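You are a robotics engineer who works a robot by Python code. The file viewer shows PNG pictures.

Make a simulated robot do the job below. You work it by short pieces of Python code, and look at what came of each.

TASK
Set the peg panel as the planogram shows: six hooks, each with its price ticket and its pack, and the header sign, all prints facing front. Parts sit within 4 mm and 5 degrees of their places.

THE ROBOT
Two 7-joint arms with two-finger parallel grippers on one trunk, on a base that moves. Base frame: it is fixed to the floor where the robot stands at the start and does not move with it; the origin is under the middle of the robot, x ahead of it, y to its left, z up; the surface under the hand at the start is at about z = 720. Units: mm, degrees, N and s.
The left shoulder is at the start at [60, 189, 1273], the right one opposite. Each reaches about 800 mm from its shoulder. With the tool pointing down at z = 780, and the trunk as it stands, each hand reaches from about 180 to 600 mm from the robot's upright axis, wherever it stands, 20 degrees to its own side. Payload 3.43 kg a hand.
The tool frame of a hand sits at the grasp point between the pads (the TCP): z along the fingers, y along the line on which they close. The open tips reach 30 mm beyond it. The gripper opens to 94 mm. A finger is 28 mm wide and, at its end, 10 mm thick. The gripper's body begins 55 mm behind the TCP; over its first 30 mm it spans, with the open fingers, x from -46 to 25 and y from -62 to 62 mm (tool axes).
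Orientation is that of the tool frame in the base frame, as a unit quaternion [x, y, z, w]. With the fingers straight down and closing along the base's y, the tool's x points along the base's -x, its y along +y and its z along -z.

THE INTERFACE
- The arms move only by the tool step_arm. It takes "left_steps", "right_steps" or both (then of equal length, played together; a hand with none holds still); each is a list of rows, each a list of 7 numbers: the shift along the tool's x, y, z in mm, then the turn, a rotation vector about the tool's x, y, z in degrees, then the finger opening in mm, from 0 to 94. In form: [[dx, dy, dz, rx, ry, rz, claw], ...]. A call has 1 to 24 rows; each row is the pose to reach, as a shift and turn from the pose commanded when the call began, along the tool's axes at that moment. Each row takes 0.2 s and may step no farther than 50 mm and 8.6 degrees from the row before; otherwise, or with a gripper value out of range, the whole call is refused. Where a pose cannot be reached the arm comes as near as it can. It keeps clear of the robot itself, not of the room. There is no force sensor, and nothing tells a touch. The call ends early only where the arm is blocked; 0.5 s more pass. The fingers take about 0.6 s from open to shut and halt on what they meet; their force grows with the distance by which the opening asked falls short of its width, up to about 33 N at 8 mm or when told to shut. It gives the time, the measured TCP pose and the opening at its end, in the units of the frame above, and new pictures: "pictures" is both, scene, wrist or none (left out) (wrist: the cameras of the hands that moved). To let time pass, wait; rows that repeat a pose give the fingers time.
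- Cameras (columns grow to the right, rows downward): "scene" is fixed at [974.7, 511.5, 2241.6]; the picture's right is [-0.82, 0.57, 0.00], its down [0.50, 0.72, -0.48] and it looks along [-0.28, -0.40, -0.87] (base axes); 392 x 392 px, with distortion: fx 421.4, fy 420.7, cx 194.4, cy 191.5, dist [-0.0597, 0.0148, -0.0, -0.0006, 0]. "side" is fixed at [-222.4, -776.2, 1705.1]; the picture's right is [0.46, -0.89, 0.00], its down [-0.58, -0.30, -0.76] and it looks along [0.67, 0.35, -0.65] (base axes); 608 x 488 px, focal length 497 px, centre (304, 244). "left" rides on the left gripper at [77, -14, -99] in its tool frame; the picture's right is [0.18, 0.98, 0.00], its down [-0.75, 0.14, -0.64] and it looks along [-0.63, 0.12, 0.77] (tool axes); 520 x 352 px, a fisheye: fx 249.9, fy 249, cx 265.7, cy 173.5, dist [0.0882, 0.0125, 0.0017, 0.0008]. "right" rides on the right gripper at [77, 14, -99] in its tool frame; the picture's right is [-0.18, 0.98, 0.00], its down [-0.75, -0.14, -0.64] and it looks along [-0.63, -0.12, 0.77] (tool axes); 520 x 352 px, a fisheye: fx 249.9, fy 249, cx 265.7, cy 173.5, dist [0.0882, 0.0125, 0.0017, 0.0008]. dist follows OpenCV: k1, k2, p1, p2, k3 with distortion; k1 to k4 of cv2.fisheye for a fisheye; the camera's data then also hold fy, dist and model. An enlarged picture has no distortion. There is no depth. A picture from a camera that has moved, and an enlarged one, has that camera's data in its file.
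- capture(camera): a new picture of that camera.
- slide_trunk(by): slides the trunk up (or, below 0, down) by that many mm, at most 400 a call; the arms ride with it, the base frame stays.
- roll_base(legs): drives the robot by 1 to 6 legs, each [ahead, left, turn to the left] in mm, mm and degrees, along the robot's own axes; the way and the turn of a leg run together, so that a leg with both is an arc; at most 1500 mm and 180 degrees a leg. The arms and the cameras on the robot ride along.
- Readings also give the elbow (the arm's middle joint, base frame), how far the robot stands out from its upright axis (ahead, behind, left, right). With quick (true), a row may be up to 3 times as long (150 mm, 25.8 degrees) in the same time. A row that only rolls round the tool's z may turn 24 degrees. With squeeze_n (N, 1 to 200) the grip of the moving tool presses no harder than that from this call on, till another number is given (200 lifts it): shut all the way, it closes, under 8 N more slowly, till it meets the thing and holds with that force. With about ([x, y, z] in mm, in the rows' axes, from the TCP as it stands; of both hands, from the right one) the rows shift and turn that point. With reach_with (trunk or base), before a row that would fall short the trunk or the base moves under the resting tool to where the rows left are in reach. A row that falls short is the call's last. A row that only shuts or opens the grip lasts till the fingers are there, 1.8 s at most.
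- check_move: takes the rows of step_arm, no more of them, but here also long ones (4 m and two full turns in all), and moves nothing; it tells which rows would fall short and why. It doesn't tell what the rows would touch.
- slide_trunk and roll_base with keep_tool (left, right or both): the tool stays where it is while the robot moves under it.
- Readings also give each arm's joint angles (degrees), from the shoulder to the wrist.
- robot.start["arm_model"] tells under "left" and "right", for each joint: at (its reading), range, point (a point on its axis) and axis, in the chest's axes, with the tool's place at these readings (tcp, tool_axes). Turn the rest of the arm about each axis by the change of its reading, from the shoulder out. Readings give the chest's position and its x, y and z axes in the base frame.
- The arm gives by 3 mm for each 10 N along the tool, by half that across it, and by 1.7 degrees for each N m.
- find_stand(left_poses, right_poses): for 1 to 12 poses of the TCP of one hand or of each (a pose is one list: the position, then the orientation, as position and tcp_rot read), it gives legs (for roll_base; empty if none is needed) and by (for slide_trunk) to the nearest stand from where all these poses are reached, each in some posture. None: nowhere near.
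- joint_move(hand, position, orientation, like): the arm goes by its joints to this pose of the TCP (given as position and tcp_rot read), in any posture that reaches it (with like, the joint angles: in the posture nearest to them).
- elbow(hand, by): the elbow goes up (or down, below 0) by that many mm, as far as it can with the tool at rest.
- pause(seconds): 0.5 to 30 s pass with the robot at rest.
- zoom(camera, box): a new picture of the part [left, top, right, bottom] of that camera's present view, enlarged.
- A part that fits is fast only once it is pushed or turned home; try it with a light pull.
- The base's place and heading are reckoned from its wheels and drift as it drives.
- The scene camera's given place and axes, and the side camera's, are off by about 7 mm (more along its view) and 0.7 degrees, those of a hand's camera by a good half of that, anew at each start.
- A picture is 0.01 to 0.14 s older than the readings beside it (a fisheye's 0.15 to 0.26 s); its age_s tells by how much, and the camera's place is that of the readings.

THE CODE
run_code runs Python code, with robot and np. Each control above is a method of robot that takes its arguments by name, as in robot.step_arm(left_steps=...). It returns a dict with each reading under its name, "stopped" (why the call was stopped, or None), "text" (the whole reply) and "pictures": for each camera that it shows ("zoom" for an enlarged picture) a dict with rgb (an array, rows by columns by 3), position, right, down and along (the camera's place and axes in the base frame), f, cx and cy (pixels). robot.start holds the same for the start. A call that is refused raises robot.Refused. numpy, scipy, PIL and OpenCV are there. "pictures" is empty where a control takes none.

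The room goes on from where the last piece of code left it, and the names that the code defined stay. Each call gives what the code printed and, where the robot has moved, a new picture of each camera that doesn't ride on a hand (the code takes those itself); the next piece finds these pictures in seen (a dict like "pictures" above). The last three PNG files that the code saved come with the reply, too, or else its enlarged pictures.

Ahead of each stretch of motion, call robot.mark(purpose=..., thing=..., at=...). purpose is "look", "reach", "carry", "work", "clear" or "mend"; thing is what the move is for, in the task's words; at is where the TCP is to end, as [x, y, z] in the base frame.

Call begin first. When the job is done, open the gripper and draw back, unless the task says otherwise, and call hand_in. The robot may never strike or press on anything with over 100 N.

Request:
begin()

```text
The code runs in /workdir/runs/start0.
t: 0.0
left_position: [400.1, 105.1, 1213.3]
left_tcp_rot: [0.001, 1.0, 0.0, -0.001]
left_grip_width: 94.2
left_joint angles: [-13.7, 15.0, 1.8, 113.5, 0.0, 49.7, 13.7]
left_elbow: [176.2, 158.4, 1566.8]
right_position: [313.3, -160.2, 1249.8]
right_tcp_rot: [0.0, 1.0, 0.0, 0.0]
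right_grip_width: 93.8
right_joint angles: [-6.9, -6.4, 5.8, 127.3, 0.0, 53.3, 6.9]
right_elbow: [73.1, -187.5, 1589.1]
trunk travel left (down, up): [-845.0, 145.0]
robot x, y, heading: [1.1, -3.6, 0.0]
stands out: [449.0, 230.0, 268.0, 262.0]
chest position: [0.6, 0.1, 1272.6]
chest axes: [[1.0, 0.0, -0.0009], [0.0, 1.0, 0.0002], [0.0009, -0.0002, 1.0]]
at 0 s; pictures: scene, side
```

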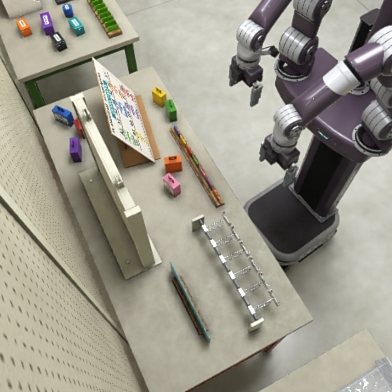

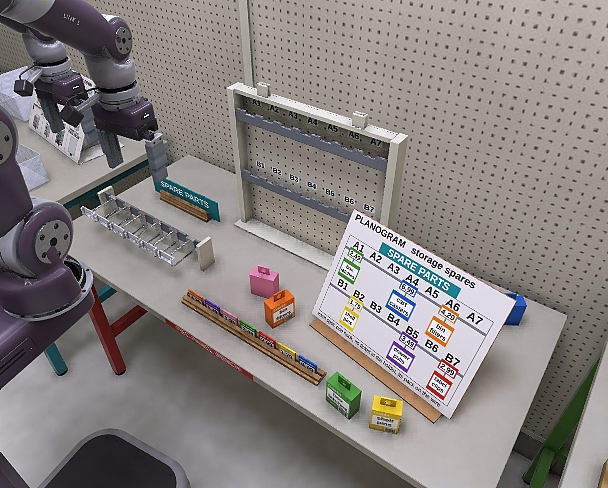

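```python
import numpy as np, cv2
from PIL import Image
print(robot.start.keys())
print(robot.start['arm_model'])
print({k:(v if k!='rgb' else v.shape) for k,v in robot.start['pictures']['side'].items()})
r=robot.zoom(camera='side',box=[300,200,520,430]); z1=r['pictures']['zoom']
print({k:(v if k!='rgb' else v.shape) for k,v in z1.items()})
r=robot.zoom(camera='side',box=[215,70,425,280]); z2=r['pictures']['zoom']
r=robot.zoom(camera='side',box=[70,160,230,290]); z3=r['pictures']['zoom']
print(r['text'])
```

```text
dict_keys(['stopped', 'text', 't', 'left_position', 'left_tcp_rot', 'left_grip_width', 'left_joint angles', 'left_elbow', 'right_position', 'right_tcp_rot', 'right_grip_width', 'right_joint angles', 'right_elbow', 'trunk travel left (down, up)', 'robot x, y, heading', 'stands out', 'chest position', 'chest axes', 'pictures', 'arm_model'])
{'left': {'at': [-13.73, 15.03, 1.77, 113.49, -0.01, 49.71, 13.73], 'range': [[-129.0, 129.0], [-18.0, 155.0], [-26.0, 95.0], [2.0, 147.0], [-164.0, 164.0], [-115.0, 55.0], [-172.0, 172.0]], 'point': [[59.0, 189.0, -99.6], [58.9, 189.0, 0.4], [98.7, 179.3, 153.8], [175.4, 160.5, 295.8], [261.4, 139.5, 266.4], [397.8, 106.2, 147.6], [397.8, 106.2, 77.6]], 'axis': [[-0.0009, 0.0002, 1.0], [0.2374, 0.9714, 0.0001], [0.2374, 0.9714, 0.0001], [0.2374, 0.9714, 0.0001], [-0.7415, 0.1812, 0.646], [0.2375, 0.9714, 0.0001], [-0.0008, 0.0001, 1.0]], 'slides': [False, False, False, False, False, False, False], 'tcp': [397.9, 106.2, -57.4], 'tool_axes': [[-1.0, 0.0001, -0.0008], [0.0001, 1.0, -0.0001], [0.0008, -0.0001, -1.0]]}, 'right': {'at': [-6.92, -6.37, 5.78, 127.28, 0.0, 53.31, 6.92], 'range': [[-129.0, 129.0], [-18.0, 155.0], [-26.0, 95.0], [2.0, 147.0], [-164.0, 164.0], [-115.0, 55.0], [-172.0, 172.0]], 'point': [[59.0, -188.6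, -99.5], [58.9, -188.6, 0.5], [41.3, -190.7, 158.2], [73.9, -186.7, 317.4], [163.4, -175.9, 293.6], [309.9, -158.1, 183.8], [310.0, -158.1, 113.8]], 'axis': [[0.0009, -0.0002, -1.0], [-0.1206, 0.9927, -0.0003], [-0.1206, 0.9927, -0.0003], [-0.1206, 0.9927, -0.0003], [0.7965, 0.0966, -0.5968], [-0.1206, 0.9927, -0.0003], [0.0009, -0.0002, -1.0]], 'slides': [False, False, False, False, False, False, False], 'tcp': [310.1, -158.1, -21.2], 'tool_axes': [[-1.0, 0.0, -0.0009], [0.0, 1.0, -0.0002], [0.0009, -0.0002, -1.0]]}}
{'position': array([-222.4, -776.2, 1705.1]), 'right': array([ 0.4634, -0.8861,  0.    ]), 'down': array([-0.5777, -0.3021, -0.7583]), 'along': array([ 0.6719,  0.3514, -0.6519]), 'f': 496.9, 'cx': 304.0, 'cy': 244.0, 'age_s': 0.105, 'rgb': (488, 608, 3)}
{'position': array([-222.4, -776.2, 1705.1]), 'right': array([ 0.4634, -0.8861,  0.    ]), 'down': array([-0.5777, -0.3021, -0.7583]), 'along': array([ 0.6719,  0.3514, -0.6519]), 'f': 1054.4, 'cx': 79.1, 'cy': 93.4, 'age_s': 0.105, 'rgb': (488, 608, 3)}
3.75 times; it has an f, cx and cy of its own
at 0 s; pictures: 002_zoom.png, 003_zoom.png, 004_zoom.png
```

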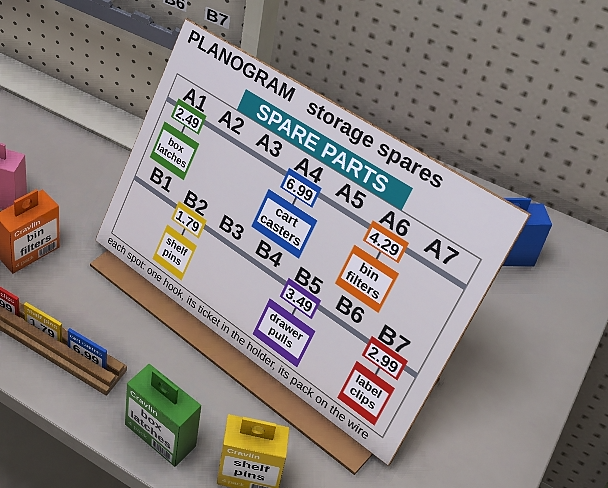

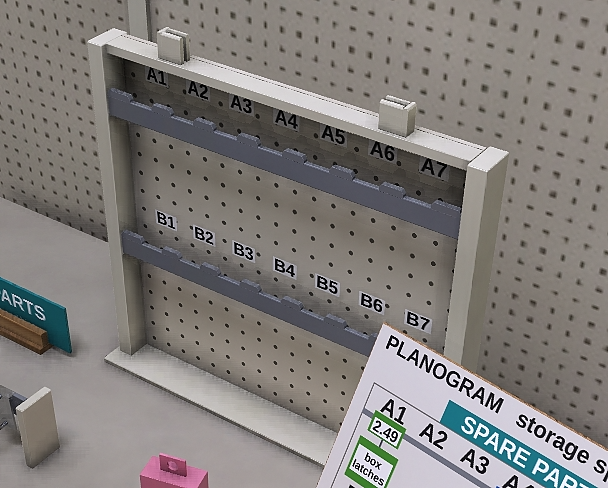

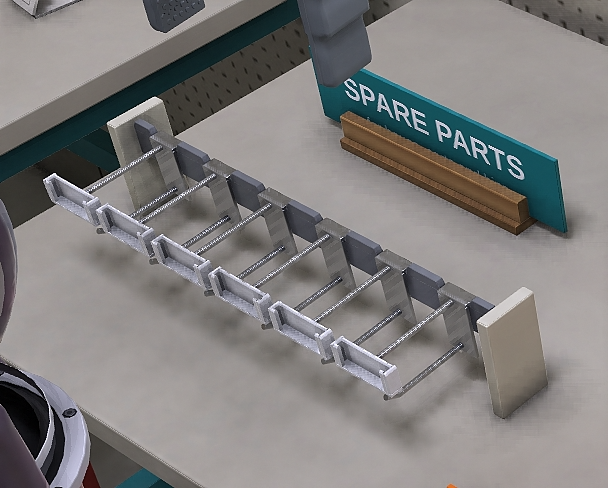

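```python
Z={}
def zm(name,cam,box):
    r=robot.zoom(camera=cam,box=box); Z[name]=r['pictures']['zoom']; return Z[name]
Z['plano']=z1;Z['panel']=z2;Z['hooks']=z3
zm('h1','side',[130,205,230,285]);zm('t1','side',[175,260,275,340]);zm('t2','side',[245,320,345,400])
```

```text
at 0 s; pictures: 005_zoom.png, 006_zoom.png, 007_zoom.png
```

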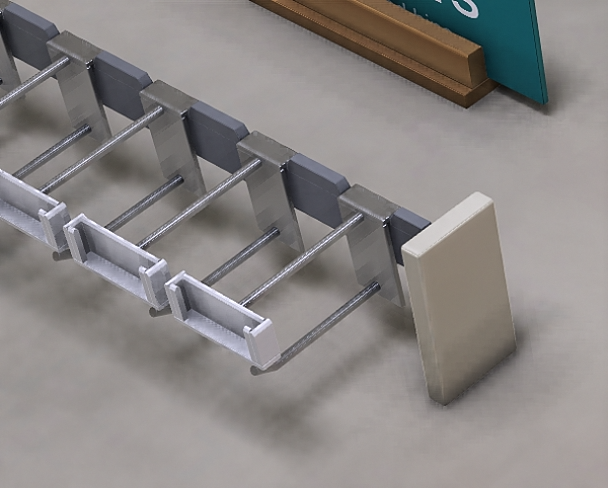

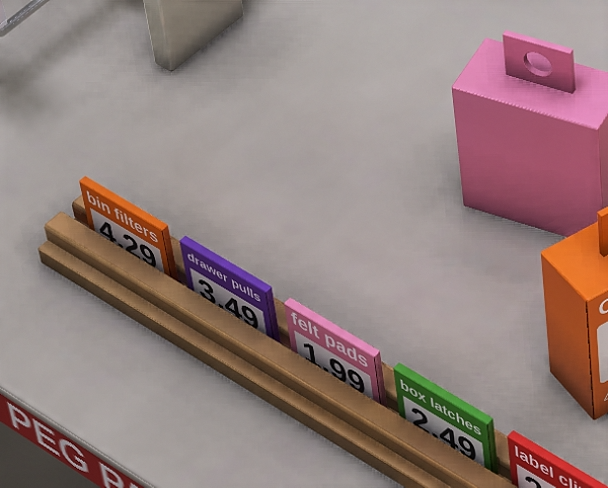

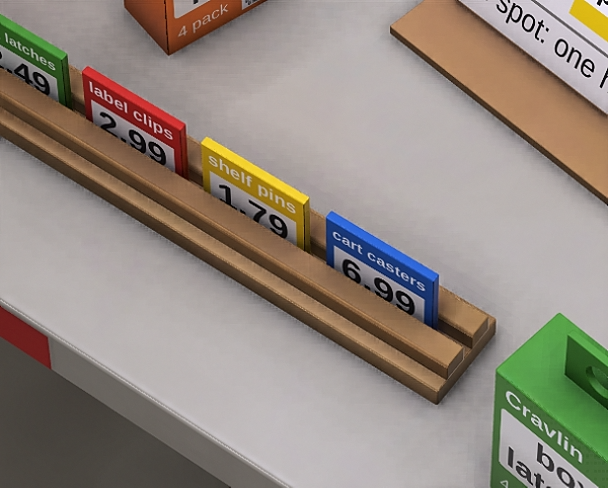

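```python
zm('s_h','scene',[160,205,300,345]);zm('s_p','scene',[35,60,175,200]);zm('s_t','scene',[125,75,265,215]);
```

```text
at 0 s; pictures: 008_zoom.png, 009_zoom.png, 010_zoom.png
```

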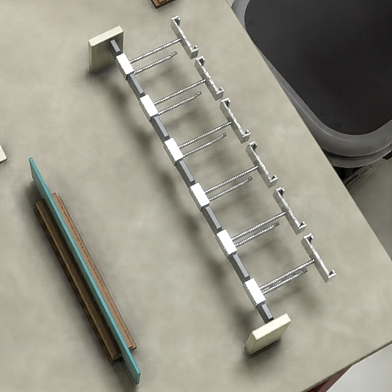

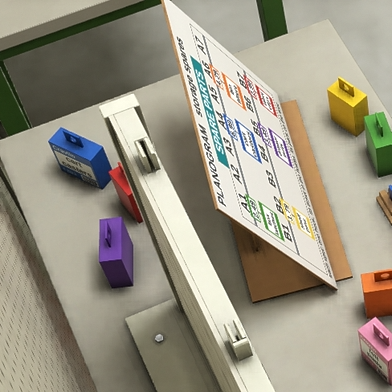

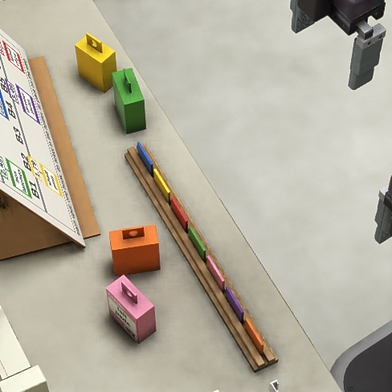

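```python
L0=robot.capture(camera='left')['pictures']['left'];R0=robot.capture(camera='right')['pictures']['right']
print({k:(v if k!='rgb' else v.shape) for k,v in L0.items()})
Image.fromarray(L0['rgb']).resize((1040,704),Image.LANCZOS).save('l.png');Image.fromarray(R0['rgb']).resize((1040,704),Image.LANCZOS).save('r.png')
```

```text
{'position': array([ 323.3,   91.7, 1313.6]), 'right': array([-0.1834,  0.983 , -0.0012]), 'down': array([0.7541, 0.1415, 0.6413]), 'along': array([ 0.6306,  0.1168, -0.7673]), 'f': 249.9, 'cx': 265.7, 'cy': 173.5, 'fy': 249.0, 'dist': array([0.0882, 0.0125, 0.0017, 0.0008]), 'model': 'fisheye', 'age_s': 0.194, 'rgb': (352, 520, 3)}
at 0 s; pictures: l.png, r.png
```

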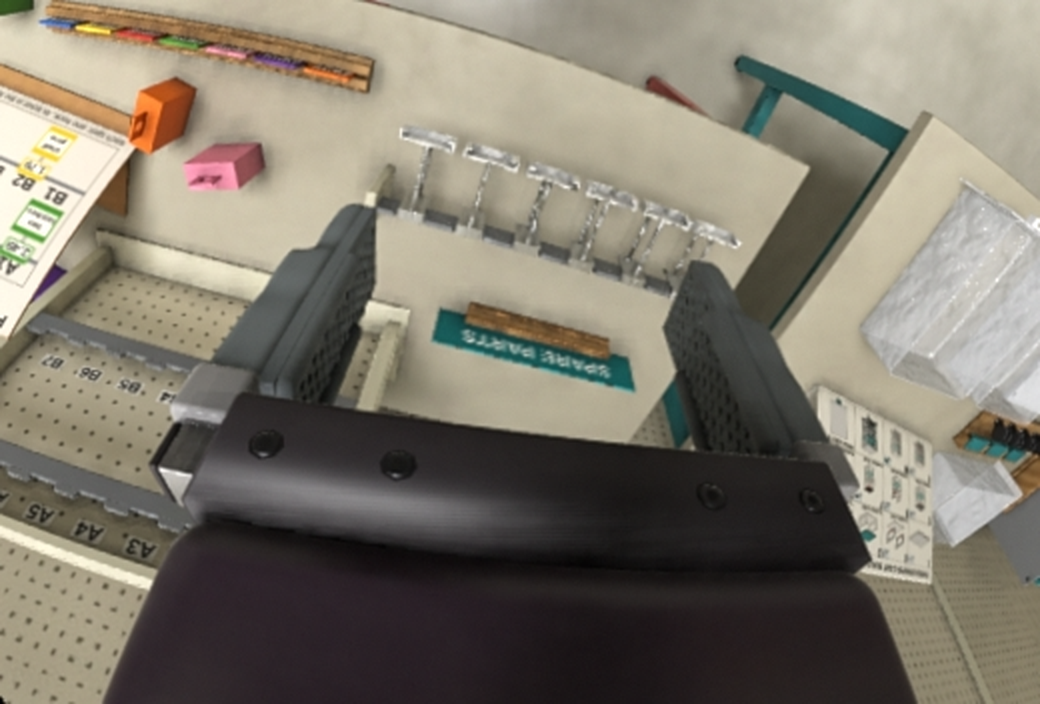

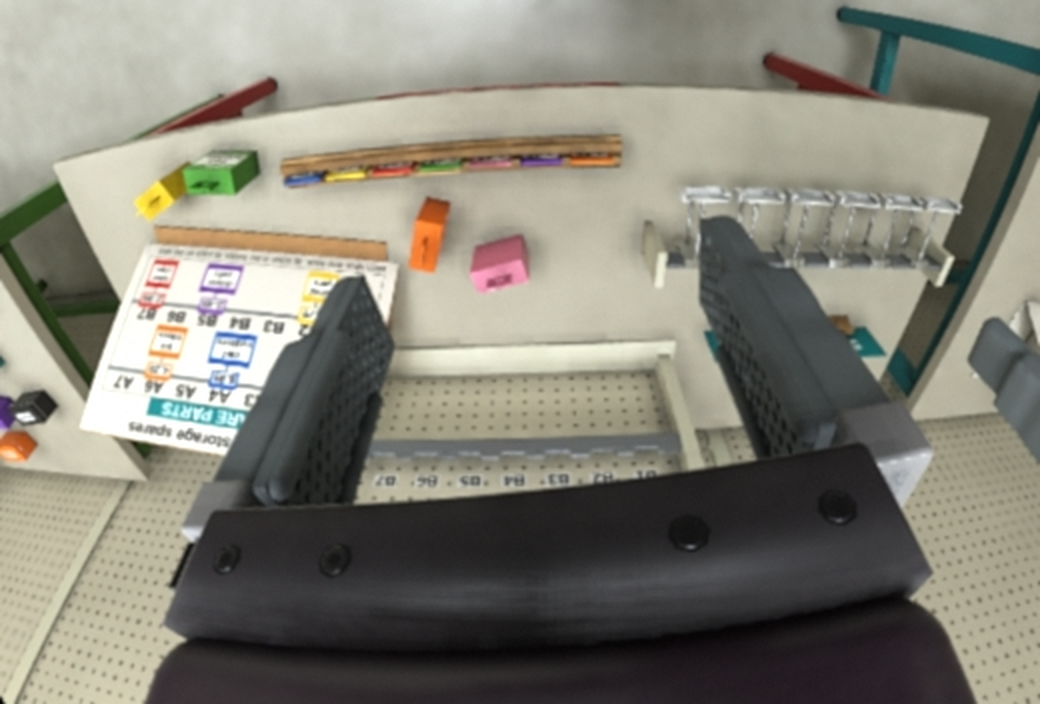

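```python
from scipy.spatial.transform import Rotation as Rot
from scipy.optimize import least_squares
np.set_printoptions(precision=1,suppress=True,linewidth=160)
def camR(p): return np.array([p['right'],p['down'],p['along']]).T
def raycam(p,uv):
    uv=np.array(uv,float).reshape(-1,1,2)
    K=np.array([[p['f'],0,p['cx']],[0,p.get('fy',p['f']),p['cy']],[0,0,1.]])
    if p.get('model')=='fisheye':
        n=cv2.fisheye.undistortPoints(uv,K,np.array(p['dist'],float))
    elif 'dist' in p:
        n=cv2.undistortPoints(uv,K,np.array(p['dist'],float))
    else:
        n=(uv-[p['cx'],p['cy']])/p['f']
    n=n.reshape(-1,2); d=np.c_[n,np.ones(len(n))]
    return d/np.linalg.norm(d,axis=1,keepdims=True)
def ray(p,uv):
    d=raycam(p,uv)@camR(p).T
    return np.array(p['position'],float),d[0]/np.linalg.norm(d[0])
def proj(p,X):
    X=np.array(X,float).reshape(-1,3); c=(X-p['position'])@np.linalg.inv(camR(p)).T
    K=np.array([[p['f'],0,p['cx']],[0,p.get('fy',p['f']),p['cy']],[0,0,1.]])
    if p.get('model')=='fisheye':
        r=np.hypot(c[:,0],c[:,1]); th=np.arctan2(r,c[:,2]); k=p['dist']
        td=th*(1+k[0]*th**2+k[1]*th**4+k[2]*th**6+k[3]*th**8)
        n=c[:,:2]*(td/np.maximum(r,1e-9))[:,None]
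        return n*[K[0,0],K[1,1]]+K[:2,2]
    if 'dist' in p:
        return cv2.projectPoints(c,np.zeros(3),np.zeros(3),K,np.array(p['dist'],float))[0].reshape(-1,2)
    return c[:,:2]/c[:,2:]*p['f']+K[:2,2]
def onplane(p,uv,ax,val):
    o,d=ray(p,uv); return o+d*(val-o[ax])/d[ax]
def tri(*obs):
    A=np.zeros((3,3));b=np.zeros(3);rs=[]
    for p,uv in obs:
        o,d=ray(p,uv);M=np.eye(3)-np.outer(d,d);A+=M;b+=M@o;rs.append((o,M))
    X=np.linalg.solve(A,b)
    return X,np.array([np.linalg.norm(M@(X-o)) for o,M in rs])
def info(p): print({k:(v if k!='rgb' else v.shape) for k,v in p.items()})
zm('l_h','left',[170,40,390,190]);info(Z['l_h'])
zm('r_h','right',[310,60,500,190]);info(Z['r_h'])
zm('r_p','right',[170,140,370,270]);info(Z['r_p'])
info(Z['s_h'])
```

```text
{'position': array([ 323.3,   91.7, 1313.6]), 'right': array([-0.2,  1. , -0. ]), 'down': array([0.8, 0.1, 0.6]), 'along': array([ 0.6,  0.1, -0.8]), 'f': 519.9, 'cx': 222.5, 'cy': 401.6, 'age_s': 0.194, 'rgb': (520, 520, 3)}
{'position': array([ 234.4, -144.2, 1348.7]), 'right': array([ 0.2,  1. , -0. ]), 'down': array([ 0.8, -0.1,  0.6]), 'along': array([ 0.6, -0.1, -0.8]), 'f': 476.9, 'cx': -85.5, 'cy': 386.7, 'age_s': 0.226, 'rgb': (520, 520, 3)}
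{'position': array([ 234.4, -144.2, 1348.7]), 'right': array([ 0.2,  1. , -0. ]), 'down': array([ 0.8, -0.1,  0.6]), 'along': array([ 0.6, -0.1, -0.8]), 'f': 600.5, 'cx': 247.7, 'cy': 175.9, 'age_s': 0.226, 'rgb': (520, 520, 3)}
{'position': array([ 974.7,  511.5, 2241.6]), 'right': array([-0.8,  0.6,  0. ]), 'down': array([ 0.5,  0.7, -0.5]), 'along': array([-0.3, -0.4, -0.9]), 'f': 1162.4, 'cx': 96.2, 'cy': -37.3, 'age_s': 0.054, 'rgb': (392, 392, 3)}
at 0 s; pictures: 013_zoom.png, 014_zoom.png, 015_zoom.png
```

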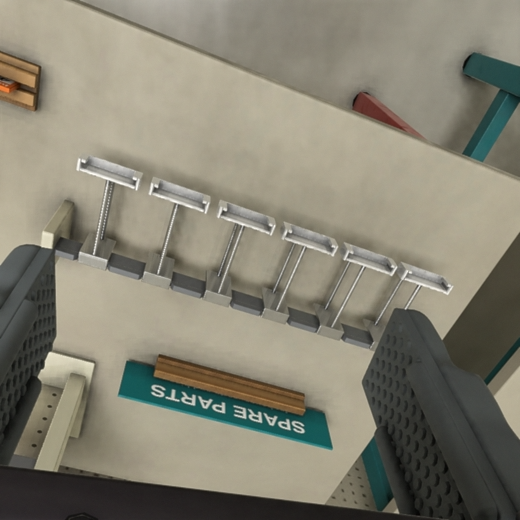

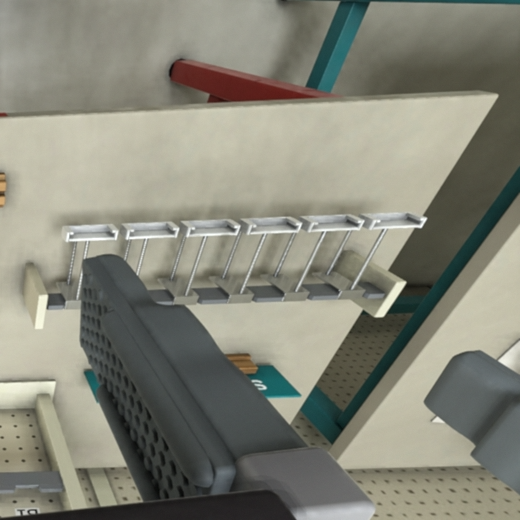

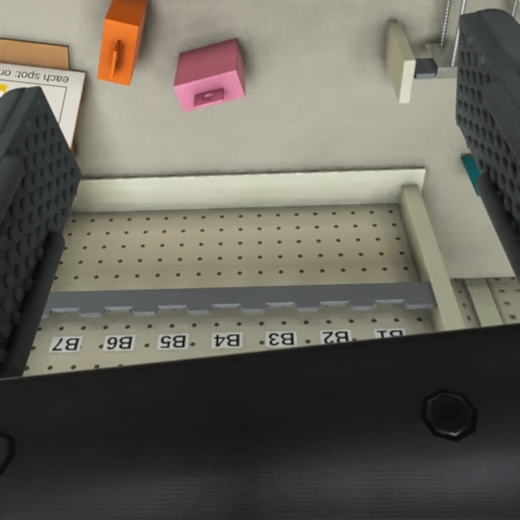

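```python
side=robot.start['pictures']['side'];scene=robot.start['pictures']['scene']
def T(name,*obs):
    X,e=tri(*[(Z[k] if isinstance(k,str) else k,uv) for k,uv in obs]);print(name,X,e);return X
T('sign top right',('hooks',(557,159)),('s_h',(30,157)),('l_h',(119,396)))
T('sign top left',('s_h',(139,382)),('l_h',(332,448)),('r_h',(300,396)))
T('sign bot right',('hooks',(566,233)),('l_h',(127,360)))
T('hook6 top',('h1',(370,204)),('s_h',(125,64)),('l_h',(93,261)))
T('hook1 top',('hooks',(165,140)),('s_h',(254,292)))
T('hook5 top',('h1',(266,149)),('s_h',(149,105)),('l_h',(156,279)))
T('holder6 top centre',('h1',(222,299)),('s_h',(183,36)),('l_h',(109,176)))
T('pink tab',('t1',(538,41)),('s_t',(129,282)),('r_p',(209,100)))
T('orange ticket top',('t1',(126,202)),('s_t',(254,332)))
T('blue ticket top',('t2',(383,246)),('s_t',(144,153)))
T('clip R',('panel',(397,101)),('s_p',(146,152)))
T('clip L',('panel',(173,33)),('s_p',(239,337)))
T('base corner L',('panel',(105,358)),('r_p',(425,170)))
T('B1 label',('panel',(167,222)),('r_p',(388,337)))
T('B7 label',('panel',(419,322)),('r_p',(65,344)))
T('plano top left',('plano',(187,19)),('s_p',(217,209)))
T('plano top right',('plano',(529,214)),('s_p',(163,0)))
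T('plano bot left',('plano',(96,243)),('s_p',(336,289)))
for n,uv in dict(blue=(70,138),purple=(115,225),red=(122,170),yellow=(347,86),green=(386,124)).items(): print(n,onplane(Z['s_p'],uv,2,800))
print('orange',onplane(Z['s_t'],(134,230),2,800))
```

```text
sign top right [755.6  40.3 803.7] [3.3 5.1 2. ]
sign top left [803.5 342.7 800. ] [7.9 7.  5.5]
sign bot right [756.1  37.9 727.3] [0. 0.]
hook6 top [577.7   4.3 804.7] [2.3 4.8 2.7]
hook1 top [625.9 343.9 804.3] [3.1 3.1]
hook5 top [586.2  71.1 805.7] [2.1 4.6 2.9]
holder6 top centre [489.4  17.5 809.2] [2.6 4.4 2.7]
pink tab [ 559.1 -246.8  821.5] [2.  2.  0.9]
orange ticket top [ 441.6 -106.2  762.3] [3.5 3.5]
blue ticket top [ 391.  -463.7  761.3] [1.9 1.9]
clip R [ 762.3 -400.4 1192.8] [4.3 4.3]
clip L [ 799.5 -122.8 1193.9] [4.2 4.2]
base corner L [778.9  -3.9 722.1] [3.3 3.3]
B1 label [814.1 -95.8 948.6] [5.2 5.2]
B7 label [ 760.6 -451.6  950.8] [3.9 3.9]
plano top left [ 687.6 -436.   986.3] [2.7 2.7]
plano top right [ 560.3 -832.2  980. ] [5.7 5.7]
plano bot left [ 550.7 -393.8  720.6] [1.4 1.4]
blue [ 766.1 -830.1  800. ]
purple [ 785.6 -636.1  800. ]
red [ 728.  -724.8  800. ]
yellow [ 345.4 -669.4  800. ]
green [ 337.6 -565.6  800. ]
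orange [ 495.9 -327.6  800. ]
at 0 s; pictures: none, as the robot has not moved
```

```python
zm('pA','side',[225,78,325,158]);zm('pA2','side',[315,105,415,185]);zm('pB','side',[232,150,332,230]);
```

```text
at 0 s; pictures: 016_zoom.png, 017_zoom.png, 018_zoom.png
```

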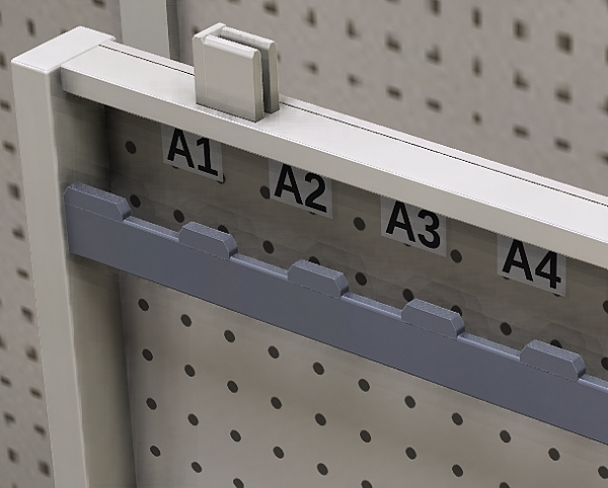

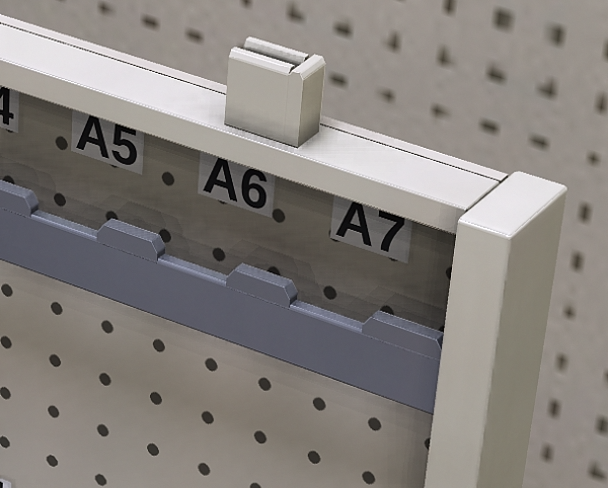

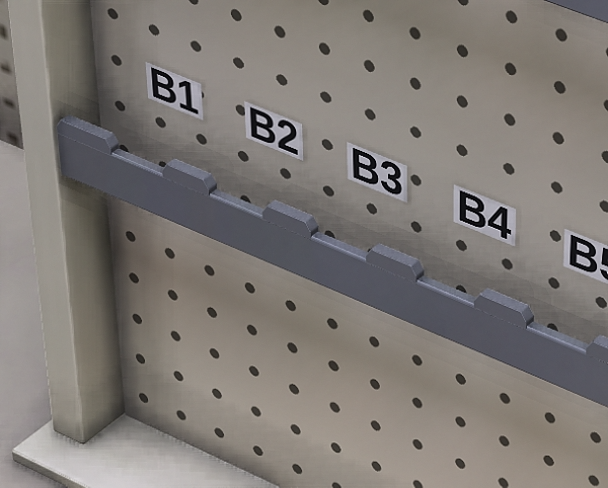

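```python
zm('l_h1','left',[190,50,270,130]);zm('s_back','scene',[42,98,108,164]);zm('s_h1','scene',[222,268,288,334]);
```

```text
at 0 s; pictures: 019_zoom.png, 020_zoom.png, 021_zoom.png
```

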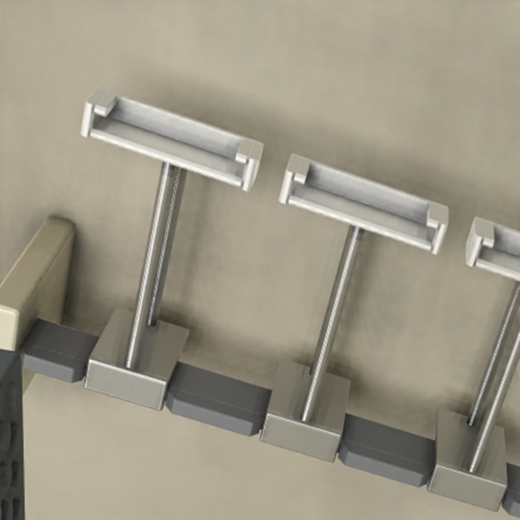

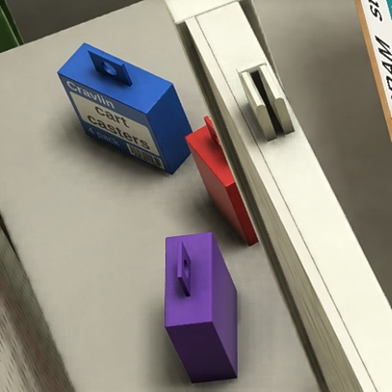

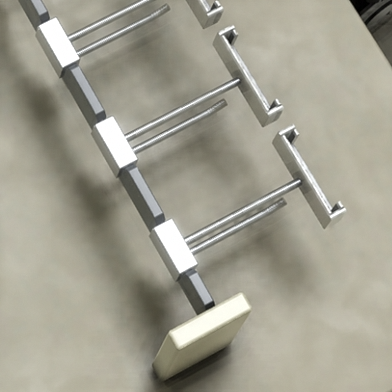

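```python
from PIL import ImageDraw
def show(p,fn,box=None,s=2,pts=None,lines=None,grid=50,gain=1):
    if isinstance(p,str): p=Z[p]
    im=Image.fromarray(np.clip(p['rgb'].astype(float)*gain,0,255).astype(np.uint8))
    if box is None: box=(0,0,im.width,im.height)
    im=im.crop(box); im=im.resize((int(im.width*s),int(im.height*s)),Image.BICUBIC); d=ImageDraw.Draw(im)
    f=lambda uv:((uv[0]+.5-box[0])*s-.5,(uv[1]+.5-box[1])*s-.5)
    if grid:
        for x in range(int(np.ceil(box[0]/grid))*grid,box[2],grid):
            X=f((x,0))[0]; d.line([X,0,X,8],fill=(255,255,0)); d.text((X+2,8),str(x),fill=(255,255,0))
        for y in range(int(np.ceil(box[1]/grid))*grid,box[3],grid):
            Y=f((0,y))[1]; d.line([0,Y,8,Y],fill=(255,255,0)); d.text((10,Y-5),str(y),fill=(255,255,0))
    if pts is not None and len(pts):
        for uv in proj(p,pts):
            x,y=f(uv); d.line([x-4,y,x+4,y],fill=(255,0,0)); d.line([x,y-4,x,y+4],fill=(255,0,0))
    if lines is not None:
        for ln in lines:
            ln=np.array(ln,float); q=proj(p,np.vstack([np.linspace(ln[i],ln[i+1],6) for i in range(len(ln)-1)]))
            d.line([f(uv) for uv in q],fill=(255,0,0))
    im.save(fn)
zm('s_h6','scene',[186,205,252,271]);zm('s_tk1','scene',[178,150,244,216]);zm('s_tk2','scene',[143,80,209,146]);
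```

```text
at 0 s; pictures: 022_zoom.png, 023_zoom.png, 024_zoom.png
```

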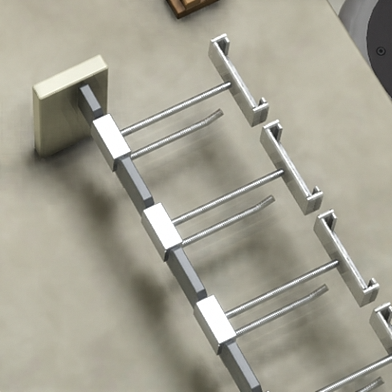

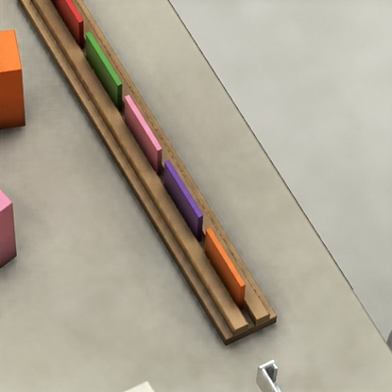

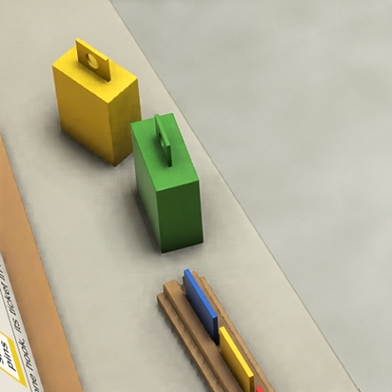

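```python
zm('s_top1','scene',[92,160,158,226]);zm('s_top2','scene',[58,80,124,146]);zm('s_sign','scene',[145,255,235,345]);
```

```text
at 0 s; pictures: 025_zoom.png, 026_zoom.png, 027_zoom.png
```

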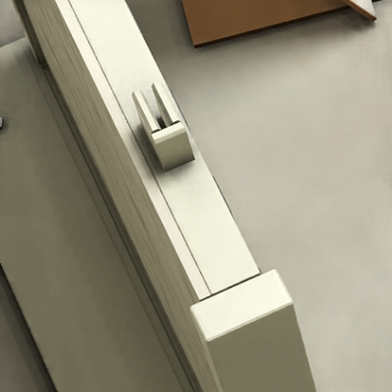

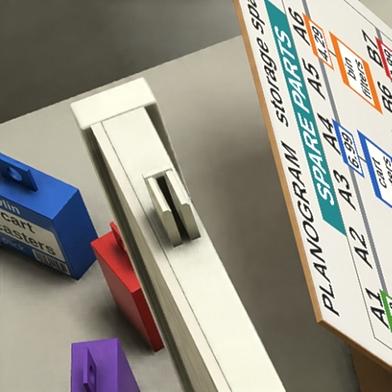

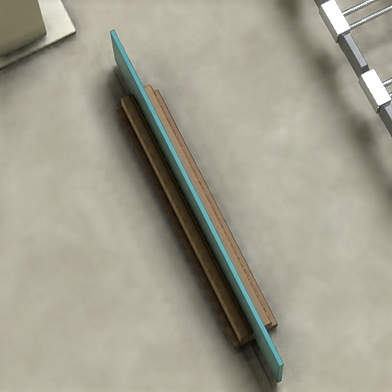

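```python
zm('r_tk1','right',[225,55,320,150]);zm('r_tk2','right',[135,55,230,150]);zm('r_gy','right',[60,55,145,140]);
```

```text
at 0 s; pictures: 028_zoom.png, 029_zoom.png, 030_zoom.png
```

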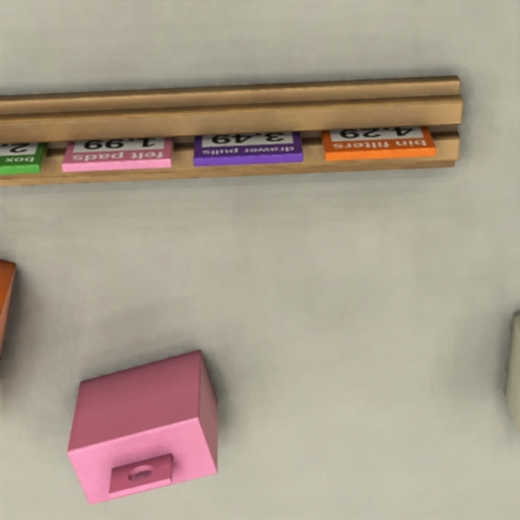

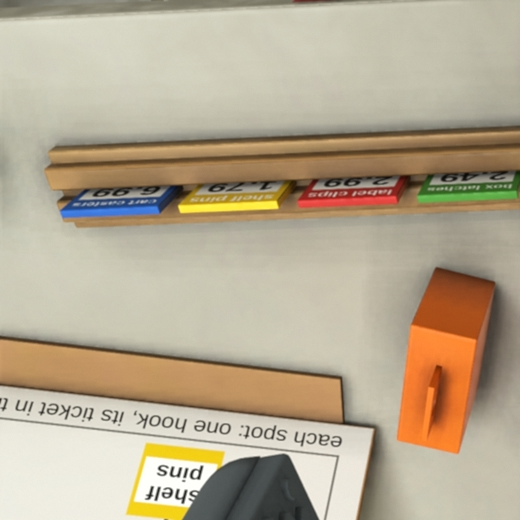

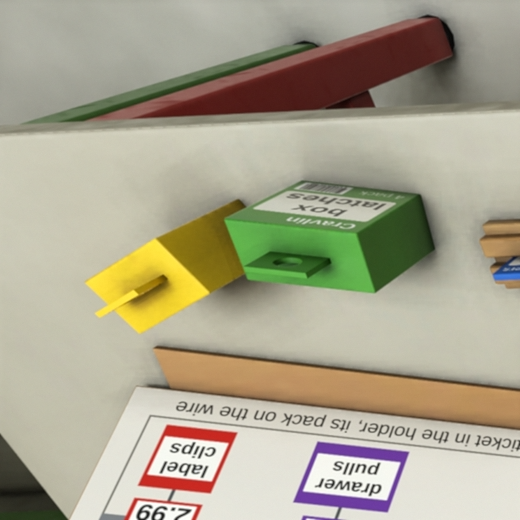

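```python
zm('gy','side',[315,360,415,440]);zm('op','side',[225,255,325,335]);zm('sg','side',[138,160,238,240]);
```

```text
at 0 s; pictures: 031_zoom.png, 032_zoom.png, 033_zoom.png
```

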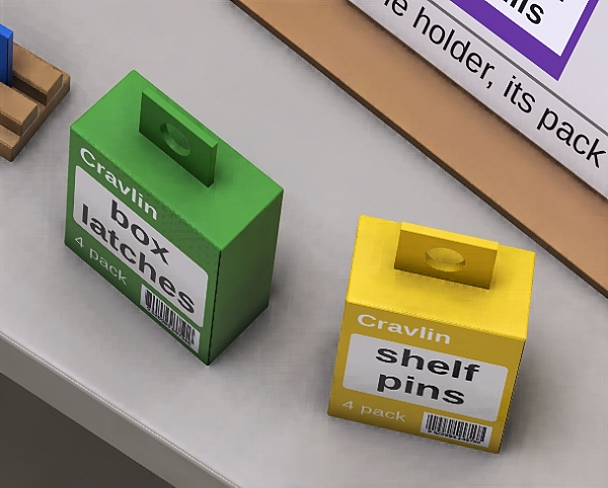

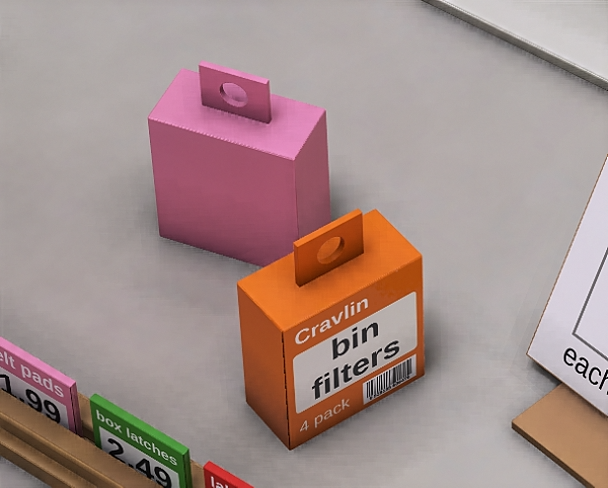

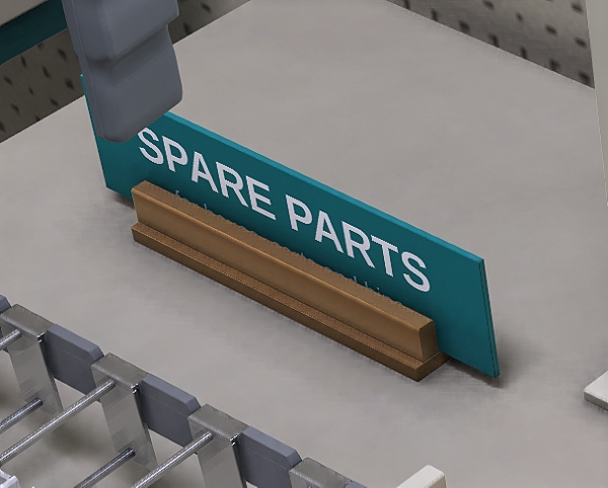

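```python
P={
'g_fl':dict(gy=(70,126),r_gy=(356,234),s_tk2=(199,181)),
'g_fr':dict(gy=(220,250),r_gy=(224,218),s_tk2=(172,113)),
'g_br':dict(gy=(283,188),r_gy=(247,279),s_tk2=(131,123)),
'g_bl':dict(gy=(135,69),r_gy=(375,292),s_tk2=(156,192)),
'g0_fl':dict(gy=(65,244),r_gy=(419,195),s_tk2=(203,242)),
'g0_fr':dict(gy=(209,366),r_gy=(303,181)),
'g0_bl':dict(r_gy=(435,250),s_tk2=(162,252)),
'y_fl':dict(gy=(346,300),r_gy=(158,238),s_tk2=(138,77)),
'y_fr':dict(gy=(526,340),r_gy=(85,283),s_tk2=(75,47)),
'y_br':dict(gy=(535,253),r_gy=(139,333),s_tk2=(52,66)),
'y_bl':dict(gy=(360,214),r_gy=(208,292),s_tk2=(114,100)),
'y0_fl':dict(gy=(328,413),r_gy=(240,200)),
'o_fl':dict(op=(283,333),r_tk2=(412,324),s_tk1=(15,29)),
'o_fr':dict(op=(422,256),r_tk2=(397,440)),
'o_br':dict(op=(376,209),r_tk2=(459,453)),
'o_bl':dict(op=(237,283),r_tk2=(478,338),s_tk1=(22,69)),
'o0_fl':dict(op=(290,450),r_tk2=(436,267)),
'o0_bl':dict(op=(246,400),r_tk2=(495,281),s_tk1=(25,125)),
'p_1':dict(op=(149,117),r_tk1=(198,419)),
'p_2':dict(op=(295,159),r_tk1=(67,452)),
'p_3':dict(op=(326,110),r_tk1=(89,503)),
'p_4':dict(op=(183,68),r_tk1=(217,472)),
'p0_1':dict(op=(159,236),r_tk1=(200,350)),
'sign_tr':dict(sg=(481,261),s_sign=(114,29),l_h=(119,395)),
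'sign_tl':dict(sg=(80,76),s_sign=(283,363),l_h=(332,447),r_h=(300,396)),
'sign_br':dict(sg=(495,377),l_h=(127,360)),
'h6_fl':dict(h1=(339,197),l_h1=(166,380),s_h6=(131,151)),
'h6_fr':dict(h1=(384,219),l_h1=(88,360),s_h6=(109,113)),
'h6_br':dict(h1=(400,206),l_h1=(84,389),s_h6=(91,121)),
'h6_bl':dict(h1=(355,184),l_h1=(162,410),s_h6=(113,159)),
'h5_fl':dict(h1=(236,142),l_h1=(342,433),s_h6=(182,242)),
'h5_fr':dict(h1=(279,165),l_h1=(264,414),s_h6=(160,202)),
'h5_br':dict(h1=(295,152),l_h1=(260,441),s_h6=(142,210)),
'h5_bl':dict(h1=(252,131),l_h1=(337,462),s_h6=(164,250)),
'pl_fl':dict(pA=(11,62),s_top1=(293,303)),
'pl_fr':dict(pA=(47,72),s_top1=(275,269)),
'pl_br':dict(pA=(116,36),s_top1=(191,305)),
'pl_bl':dict(pA=(80,25),s_top1=(207,340)),
'pr_fl':dict(pA2=(458,221),s_top2=(156,101)),
'pr_fr':dict(pA2=(511,238),s_top2=(142,77)),
'pr_br':dict(pA2=(567,187),s_top2=(70,103)),
'pr_bl':dict(pA2=(518,171),s_top2=(82,126)),
'plano_tl':dict(plano=(187,19),s_top2=(321,320)),
'plano_bl':dict(op=(527,353),r_tk2=(374,427),s_p=(336,289)),
'plano_base':dict(op=(512,423),r_tk2=(342,376)),
'base_fl':dict(pB=(13,453),r_p=(425,172),s_sign=(76,29),l_h=(95,363)),
'B1':dict(pB=(175,91),r_p=(388,336)),
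'B2':dict(pB=(274,131),r_p=(335,338)),
'B3':dict(pB=(377,172),r_p=(282,339)),
'B4':dict(pB=(485,215),r_p=(227,341)),
'B7':dict(panel=(418,322),r_p=(65,344)),
'tk_o_l':dict(t1=(82,181),r_tk1=(436,151),s_tk1=(244,284)),
'tk_o_r':dict(t1=(167,227),r_tk1=(326,155),s_tk1=(212,228)),
'tk_b_l':dict(t2=(326,218),r_tk2=(157,208),s_tk2=(217,316)),
'tk_b_r':dict(t2=(434,282),r_tk2=(60,211),s_tk2=(189,269)),
'rack_r':dict(h1=(475,192),s_h6=(34,96)) if False else dict(h1=(402,250),s_h6=(107,66)),
}
def camname(k): return 'scene' if k.startswith('s_') else 'left' if k.startswith('l_') else 'right' if k.startswith('r_') else 'side'
def corrected(p,c):
    q=dict(p);R=camR(p);U,_,Vt=np.linalg.svd(R);R=U@Vt
    q['position']=np.array(p['position'])+R@c[:3]; R2=R@Rot.from_rotvec(np.radians(c[3:6])).as_matrix()
    q['right'],q['down'],q['along']=R2.T; return q
cams=['side','scene','left','right'];sig={'side':[4,4,7,.4,.4,.4],'scene':[4,4,7,.4,.4,.4],'left':[2.3,2.3,3.5,.25,.25,.25],'right':[2.3,2.3,3.5,.25,.25,.25]}
names=list(P);X0=np.array([tri(*[(Z[k],uv) for k,uv in P[n].items()])[0] for n in names])
groups=[['g0_fl','g0_fr','g0_bl','y0_fl','o0_fl','o0_bl','p0_1'],['pl_fl','pl_fr','pl_br','pl_bl','pr_fl','pr_fr','pr_br','pr_bl'],['sign_tr','sign_tl'],['B1','B2','B3','B4','B7'],['tk_o_l','tk_o_r','tk_b_l','tk_b_r']]
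def res(x):
    C={c:x[6*i:6*i+6] for i,c in enumerate(cams)};X=dict(zip(names,x[24:].reshape(-1,3)));r=[]
    cc={}
    for n in names:
        for k,uv in P[n].items():
            if k not in cc: cc[k]=corrected(Z[k],C[camname(k)])
            r+=list((proj(cc[k],X[n])[0]-uv)/1.0)
    for c in cams: r+=list(C[c]/sig[c])
    for g in groups:
        z=np.array([X[n][2] for n in g]); r+=list((z-z.mean())/0.4)
    return np.array(r)
s=least_squares(res,np.r_[np.zeros(24),X0.ravel()],loss='soft_l1')
CC={c:s.x[6*i:6*i+6] for i,c in enumerate(cams)};XX=dict(zip(names,s.x[24:].reshape(-1,3)))
for c in cams: print(c,np.round(CC[c],2).tolist())
for n in names:
    print(n,XX[n],[np.round(np.linalg.norm(proj(corrected(Z[k],CC[camname(k)]),XX[n])[0]-uv),1) for k,uv in P[n].items()])
```

```text
side [0.35, -2.56, -4.65, -0.1, -0.07, 0.02]
scene [1.14, 0.51, 2.51, 0.27, -0.13, 0.32]
left [0.53, 0.45, -1.63, 0.08, -0.03, 0.13]
right [-0.65, -0.55, 4.91, 0.45, 0.03, -0.02]
g_fl [ 340.2 -535.1  797.5] [np.float64(0.3), np.float64(0.8), np.float64(0.9)]
g_fr [ 319.6 -601.2  797.6] [np.float64(0.2), np.float64(0.4), np.float64(0.9)]
g_br [ 351.3 -610.9  798.2] [np.float64(0.0), np.float64(0.1), np.float64(0.2)]
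g_bl [ 372.2 -545.2  797. ] [np.float64(0.6), np.float64(1.2), np.float64(0.7)]
g0_fl [ 339.8 -535.7  723.6] [np.float64(0.6), np.float64(1.2), np.float64(0.3)]
g0_fr [ 320.  -601.7  723.2] [np.float64(0.7), np.float64(1.1)]
g0_bl [ 372.  -545.3  723.5] [np.float64(0.6), np.float64(1.4)]
y_fl [ 322.4 -645.7  796.7] [np.float64(0.2), np.float64(0.9), np.float64(2.1)]
y_fr [ 336.8 -704.   796.3] [np.float64(0.7), np.float64(1.6), np.float64(8.3)]
y_br [ 368.3 -696.   797. ] [np.float64(0.1), np.float64(0.6), np.float64(1.2)]
y_bl [ 353.6 -638.1  798.8] [np.float64(0.5), np.float64(1.1), np.float64(5.2)]
y0_fl [ 322.7 -645.9  723.4] [np.float64(0.4), np.float64(0.5)]
o_fl [ 459.9 -328.5  796.4] [np.float64(0.4), np.float64(0.6), np.float64(0.7)]
o_fr [ 522.4 -358.3  797. ] [np.float64(0.2), np.float64(0.3)]
o_br [ 537.3 -328.1  796.3] [np.float64(0.4), np.float64(0.6)]
o_bl [ 474.3 -298.1  796.4] [np.float64(0.8), np.float64(1.4), np.float64(0.2)]
o0_fl [ 460.  -328.3  723.4] [np.float64(0.1), np.float64(0.1)]
o0_bl [ 474.2 -298.3  723.6] [np.float64(0.8), np.float64(0.8), np.float64(0.0)]
p_1 [ 539.8 -214.6  796.9] [np.float64(0.2), np.float64(0.2)]
p_2 [ 546.6 -283.5  796.9] [np.float64(0.4), np.float64(0.5)]
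p_3 [ 578.6 -280.3  796.9] [np.float64(0.6), np.float64(0.8)]
p_4 [ 572.4 -211.2  796.8] [np.float64(0.7), np.float64(1.0)]
p0_1 [ 538.8 -214.4  723.5] [np.float64(0.6), np.float64(0.9)]
sign_tr [751.7  37.4 806.3] [np.float64(0.7), np.float64(2.0), np.float64(1.2)]
sign_tl [792.5 333.2 806.1] [np.float64(0.5), np.float64(0.4), np.float64(1.0), np.float64(1.5)]
sign_br [751.3  38.2 731.6] [np.float64(0.1), np.float64(0.2)]
h6_fl [571.   17.  809.4] [np.float64(1.7), np.float64(0.9), np.float64(0.5)]
h6_fr [567.6 -11.7 810.4] [np.float64(1.2), np.float64(0.3), np.float64(0.8)]
h6_br [579.3 -13.  810.4] [np.float64(0.8), np.float64(0.2), np.float64(1.0)]
h6_bl [583.   16.  809.6] [np.float64(0.5), np.float64(0.3), np.float64(1.2)]
h5_fl [580.8  84.7 809.6] [np.float64(1.4), np.float64(1.8), np.float64(0.8)]
h5_fr [576.7  55.2 810.8] [np.float64(0.7), np.float64(1.9), np.float64(1.2)]
h5_br [588.5  54.1 810.6] [np.float64(2.5), np.float64(0.5), np.float64(1.1)]
h5_bl [592.4  84.  809.7] [np.float64(1.2), np.float64(0.6), np.float64(2.9)]
pl_fl [ 791.5  -16.6 1169.7] [np.float64(0.9), np.float64(0.4)]
pl_fr [ 789.   -37.  1170.1] [np.float64(0.4), np.float64(0.2)]
pl_br [ 832.5  -43.6 1170.4] [np.float64(0.9), np.float64(0.6)]
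pl_bl [ 835.6  -23.  1170.4] [np.float64(0.5), np.float64(0.2)]
pr_fl [ 723.1 -494.  1170. ] [np.float64(0.5), np.float64(0.5)]
pr_fr [ 720.9 -514.9 1169.9] [np.float64(0.9), np.float64(0.9)]
pr_br [ 764.3 -520.9 1170.3] [np.float64(0.2), np.float64(0.3)]
pr_bl [ 766.8 -501.2 1170.6] [np.float64(0.6), np.float64(0.5)]
plano_tl [ 682.6 -439.   992.9] [np.float64(0.6), np.float64(0.3)]
plano_bl [ 546.9 -394.9  731.3] [np.float64(0.5), np.float64(1.7), np.float64(1.6)]
plano_base [ 514.3 -404.4  725. ] [np.float64(0.7), np.float64(2.1)]
base_fl [766.1  -7.2 728.1] [np.float64(0.6), np.float64(3.6), np.float64(1.0), np.float64(1.6)]
B1 [810.  -94.5 947.7] [np.float64(0.5), np.float64(1.3)]
B2 [ 801.9 -153.1  947.7] [np.float64(0.2), np.float64(0.7)]
B3 [ 794.  -211.8  947.6] [np.float64(0.4), np.float64(0.9)]
B4 [ 785.7 -271.5  947.6] [np.float64(0.3), np.float64(0.8)]
B7 [ 759.1 -449.7  947.6] [np.float64(0.2), np.float64(0.2)]
tk_o_l [440.6 -85.9 768.2] [np.float64(0.9), np.float64(0.9), np.float64(0.5)]
tk_o_r [ 434.  -134.8  768.3] [np.float64(2.6), np.float64(1.0), np.float64(3.9)]
tk_b_l [ 388.6 -441.8  768.3] [np.float64(0.9), np.float64(1.8), np.float64(0.1)]
tk_b_r [ 381.6 -490.7  768.3] [np.float64(0.3), np.float64(0.8), np.float64(1.0)]
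rack_r [550.1 -36.8 815.4] [np.float64(0.3), np.float64(0.5)]
at 0 s; pictures: none, as the robot has not moved
```

```python
TH=np.radians(-8.1);RT=Rot.from_euler('z',TH).as_matrix()   # table->base
def tb(X): return np.array(X,float)@RT.T
def bt(X): return np.array(X,float)@RT
def tabcam(p):
    q=dict(p)
    for k in ['position','right','down','along']: q[k]=bt(p[k])
    return q
def ZC(k): return tabcam(corrected(Z[k],CC[camname(k)]))
for n in ['h6_fl','h6_fr','h6_br','h6_bl','h5_fl','pl_fl','pl_br','pr_fr','pr_bl','B1','B4','B7','sign_tr','sign_tl','tk_o_l','tk_o_r','tk_b_l','tk_b_r','plano_tl','plano_bl','base_fl']: print(n,bt(XX[n]))
show('h1','a.png',box=(140,170,420,400),s=4,grid=20)
show('l_h1','b.png',box=(60,70,300,270),s=4,grid=20)
show('s_h6','c.png',box=(80,20,300,190),s=5,grid=20)
```

```text
h6_fl [562.9  97.3 809.4]
h6_fr [563.5  68.4 810.4]
h6_br [575.3  68.7 810.4]
h6_bl [574.9  98.  809.6]
h5_fl [563.1 165.7 809.6]
pl_fl [ 785.9   95.1 1169.7]
pl_br [ 830.4   74.1 1170.4]
pr_fr [ 786.2 -408.2 1169.9]
pr_bl [ 829.8 -388.1 1170.6]
B1 [815.3  20.6 947.7]
B4 [ 816.1 -158.   947.6]
B7 [ 814.9 -338.2  947.6]
sign_tr [739.  143.  806.3]
sign_tl [737.7 441.5 806.1]
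tk_o_l [448.3 -23.  768.2]
tk_o_r [448.7 -72.3 768.3]
tk_b_l [ 447.  -382.6  768.3]
tk_b_r [ 446.9 -432.   768.3]
plano_tl [ 737.6 -338.4  992.9]
plano_bl [ 597.1 -313.9  731.3]
base_fl [759.4 100.8 728.1]
at 0 s; pictures: a.png, b.png, c.png
```

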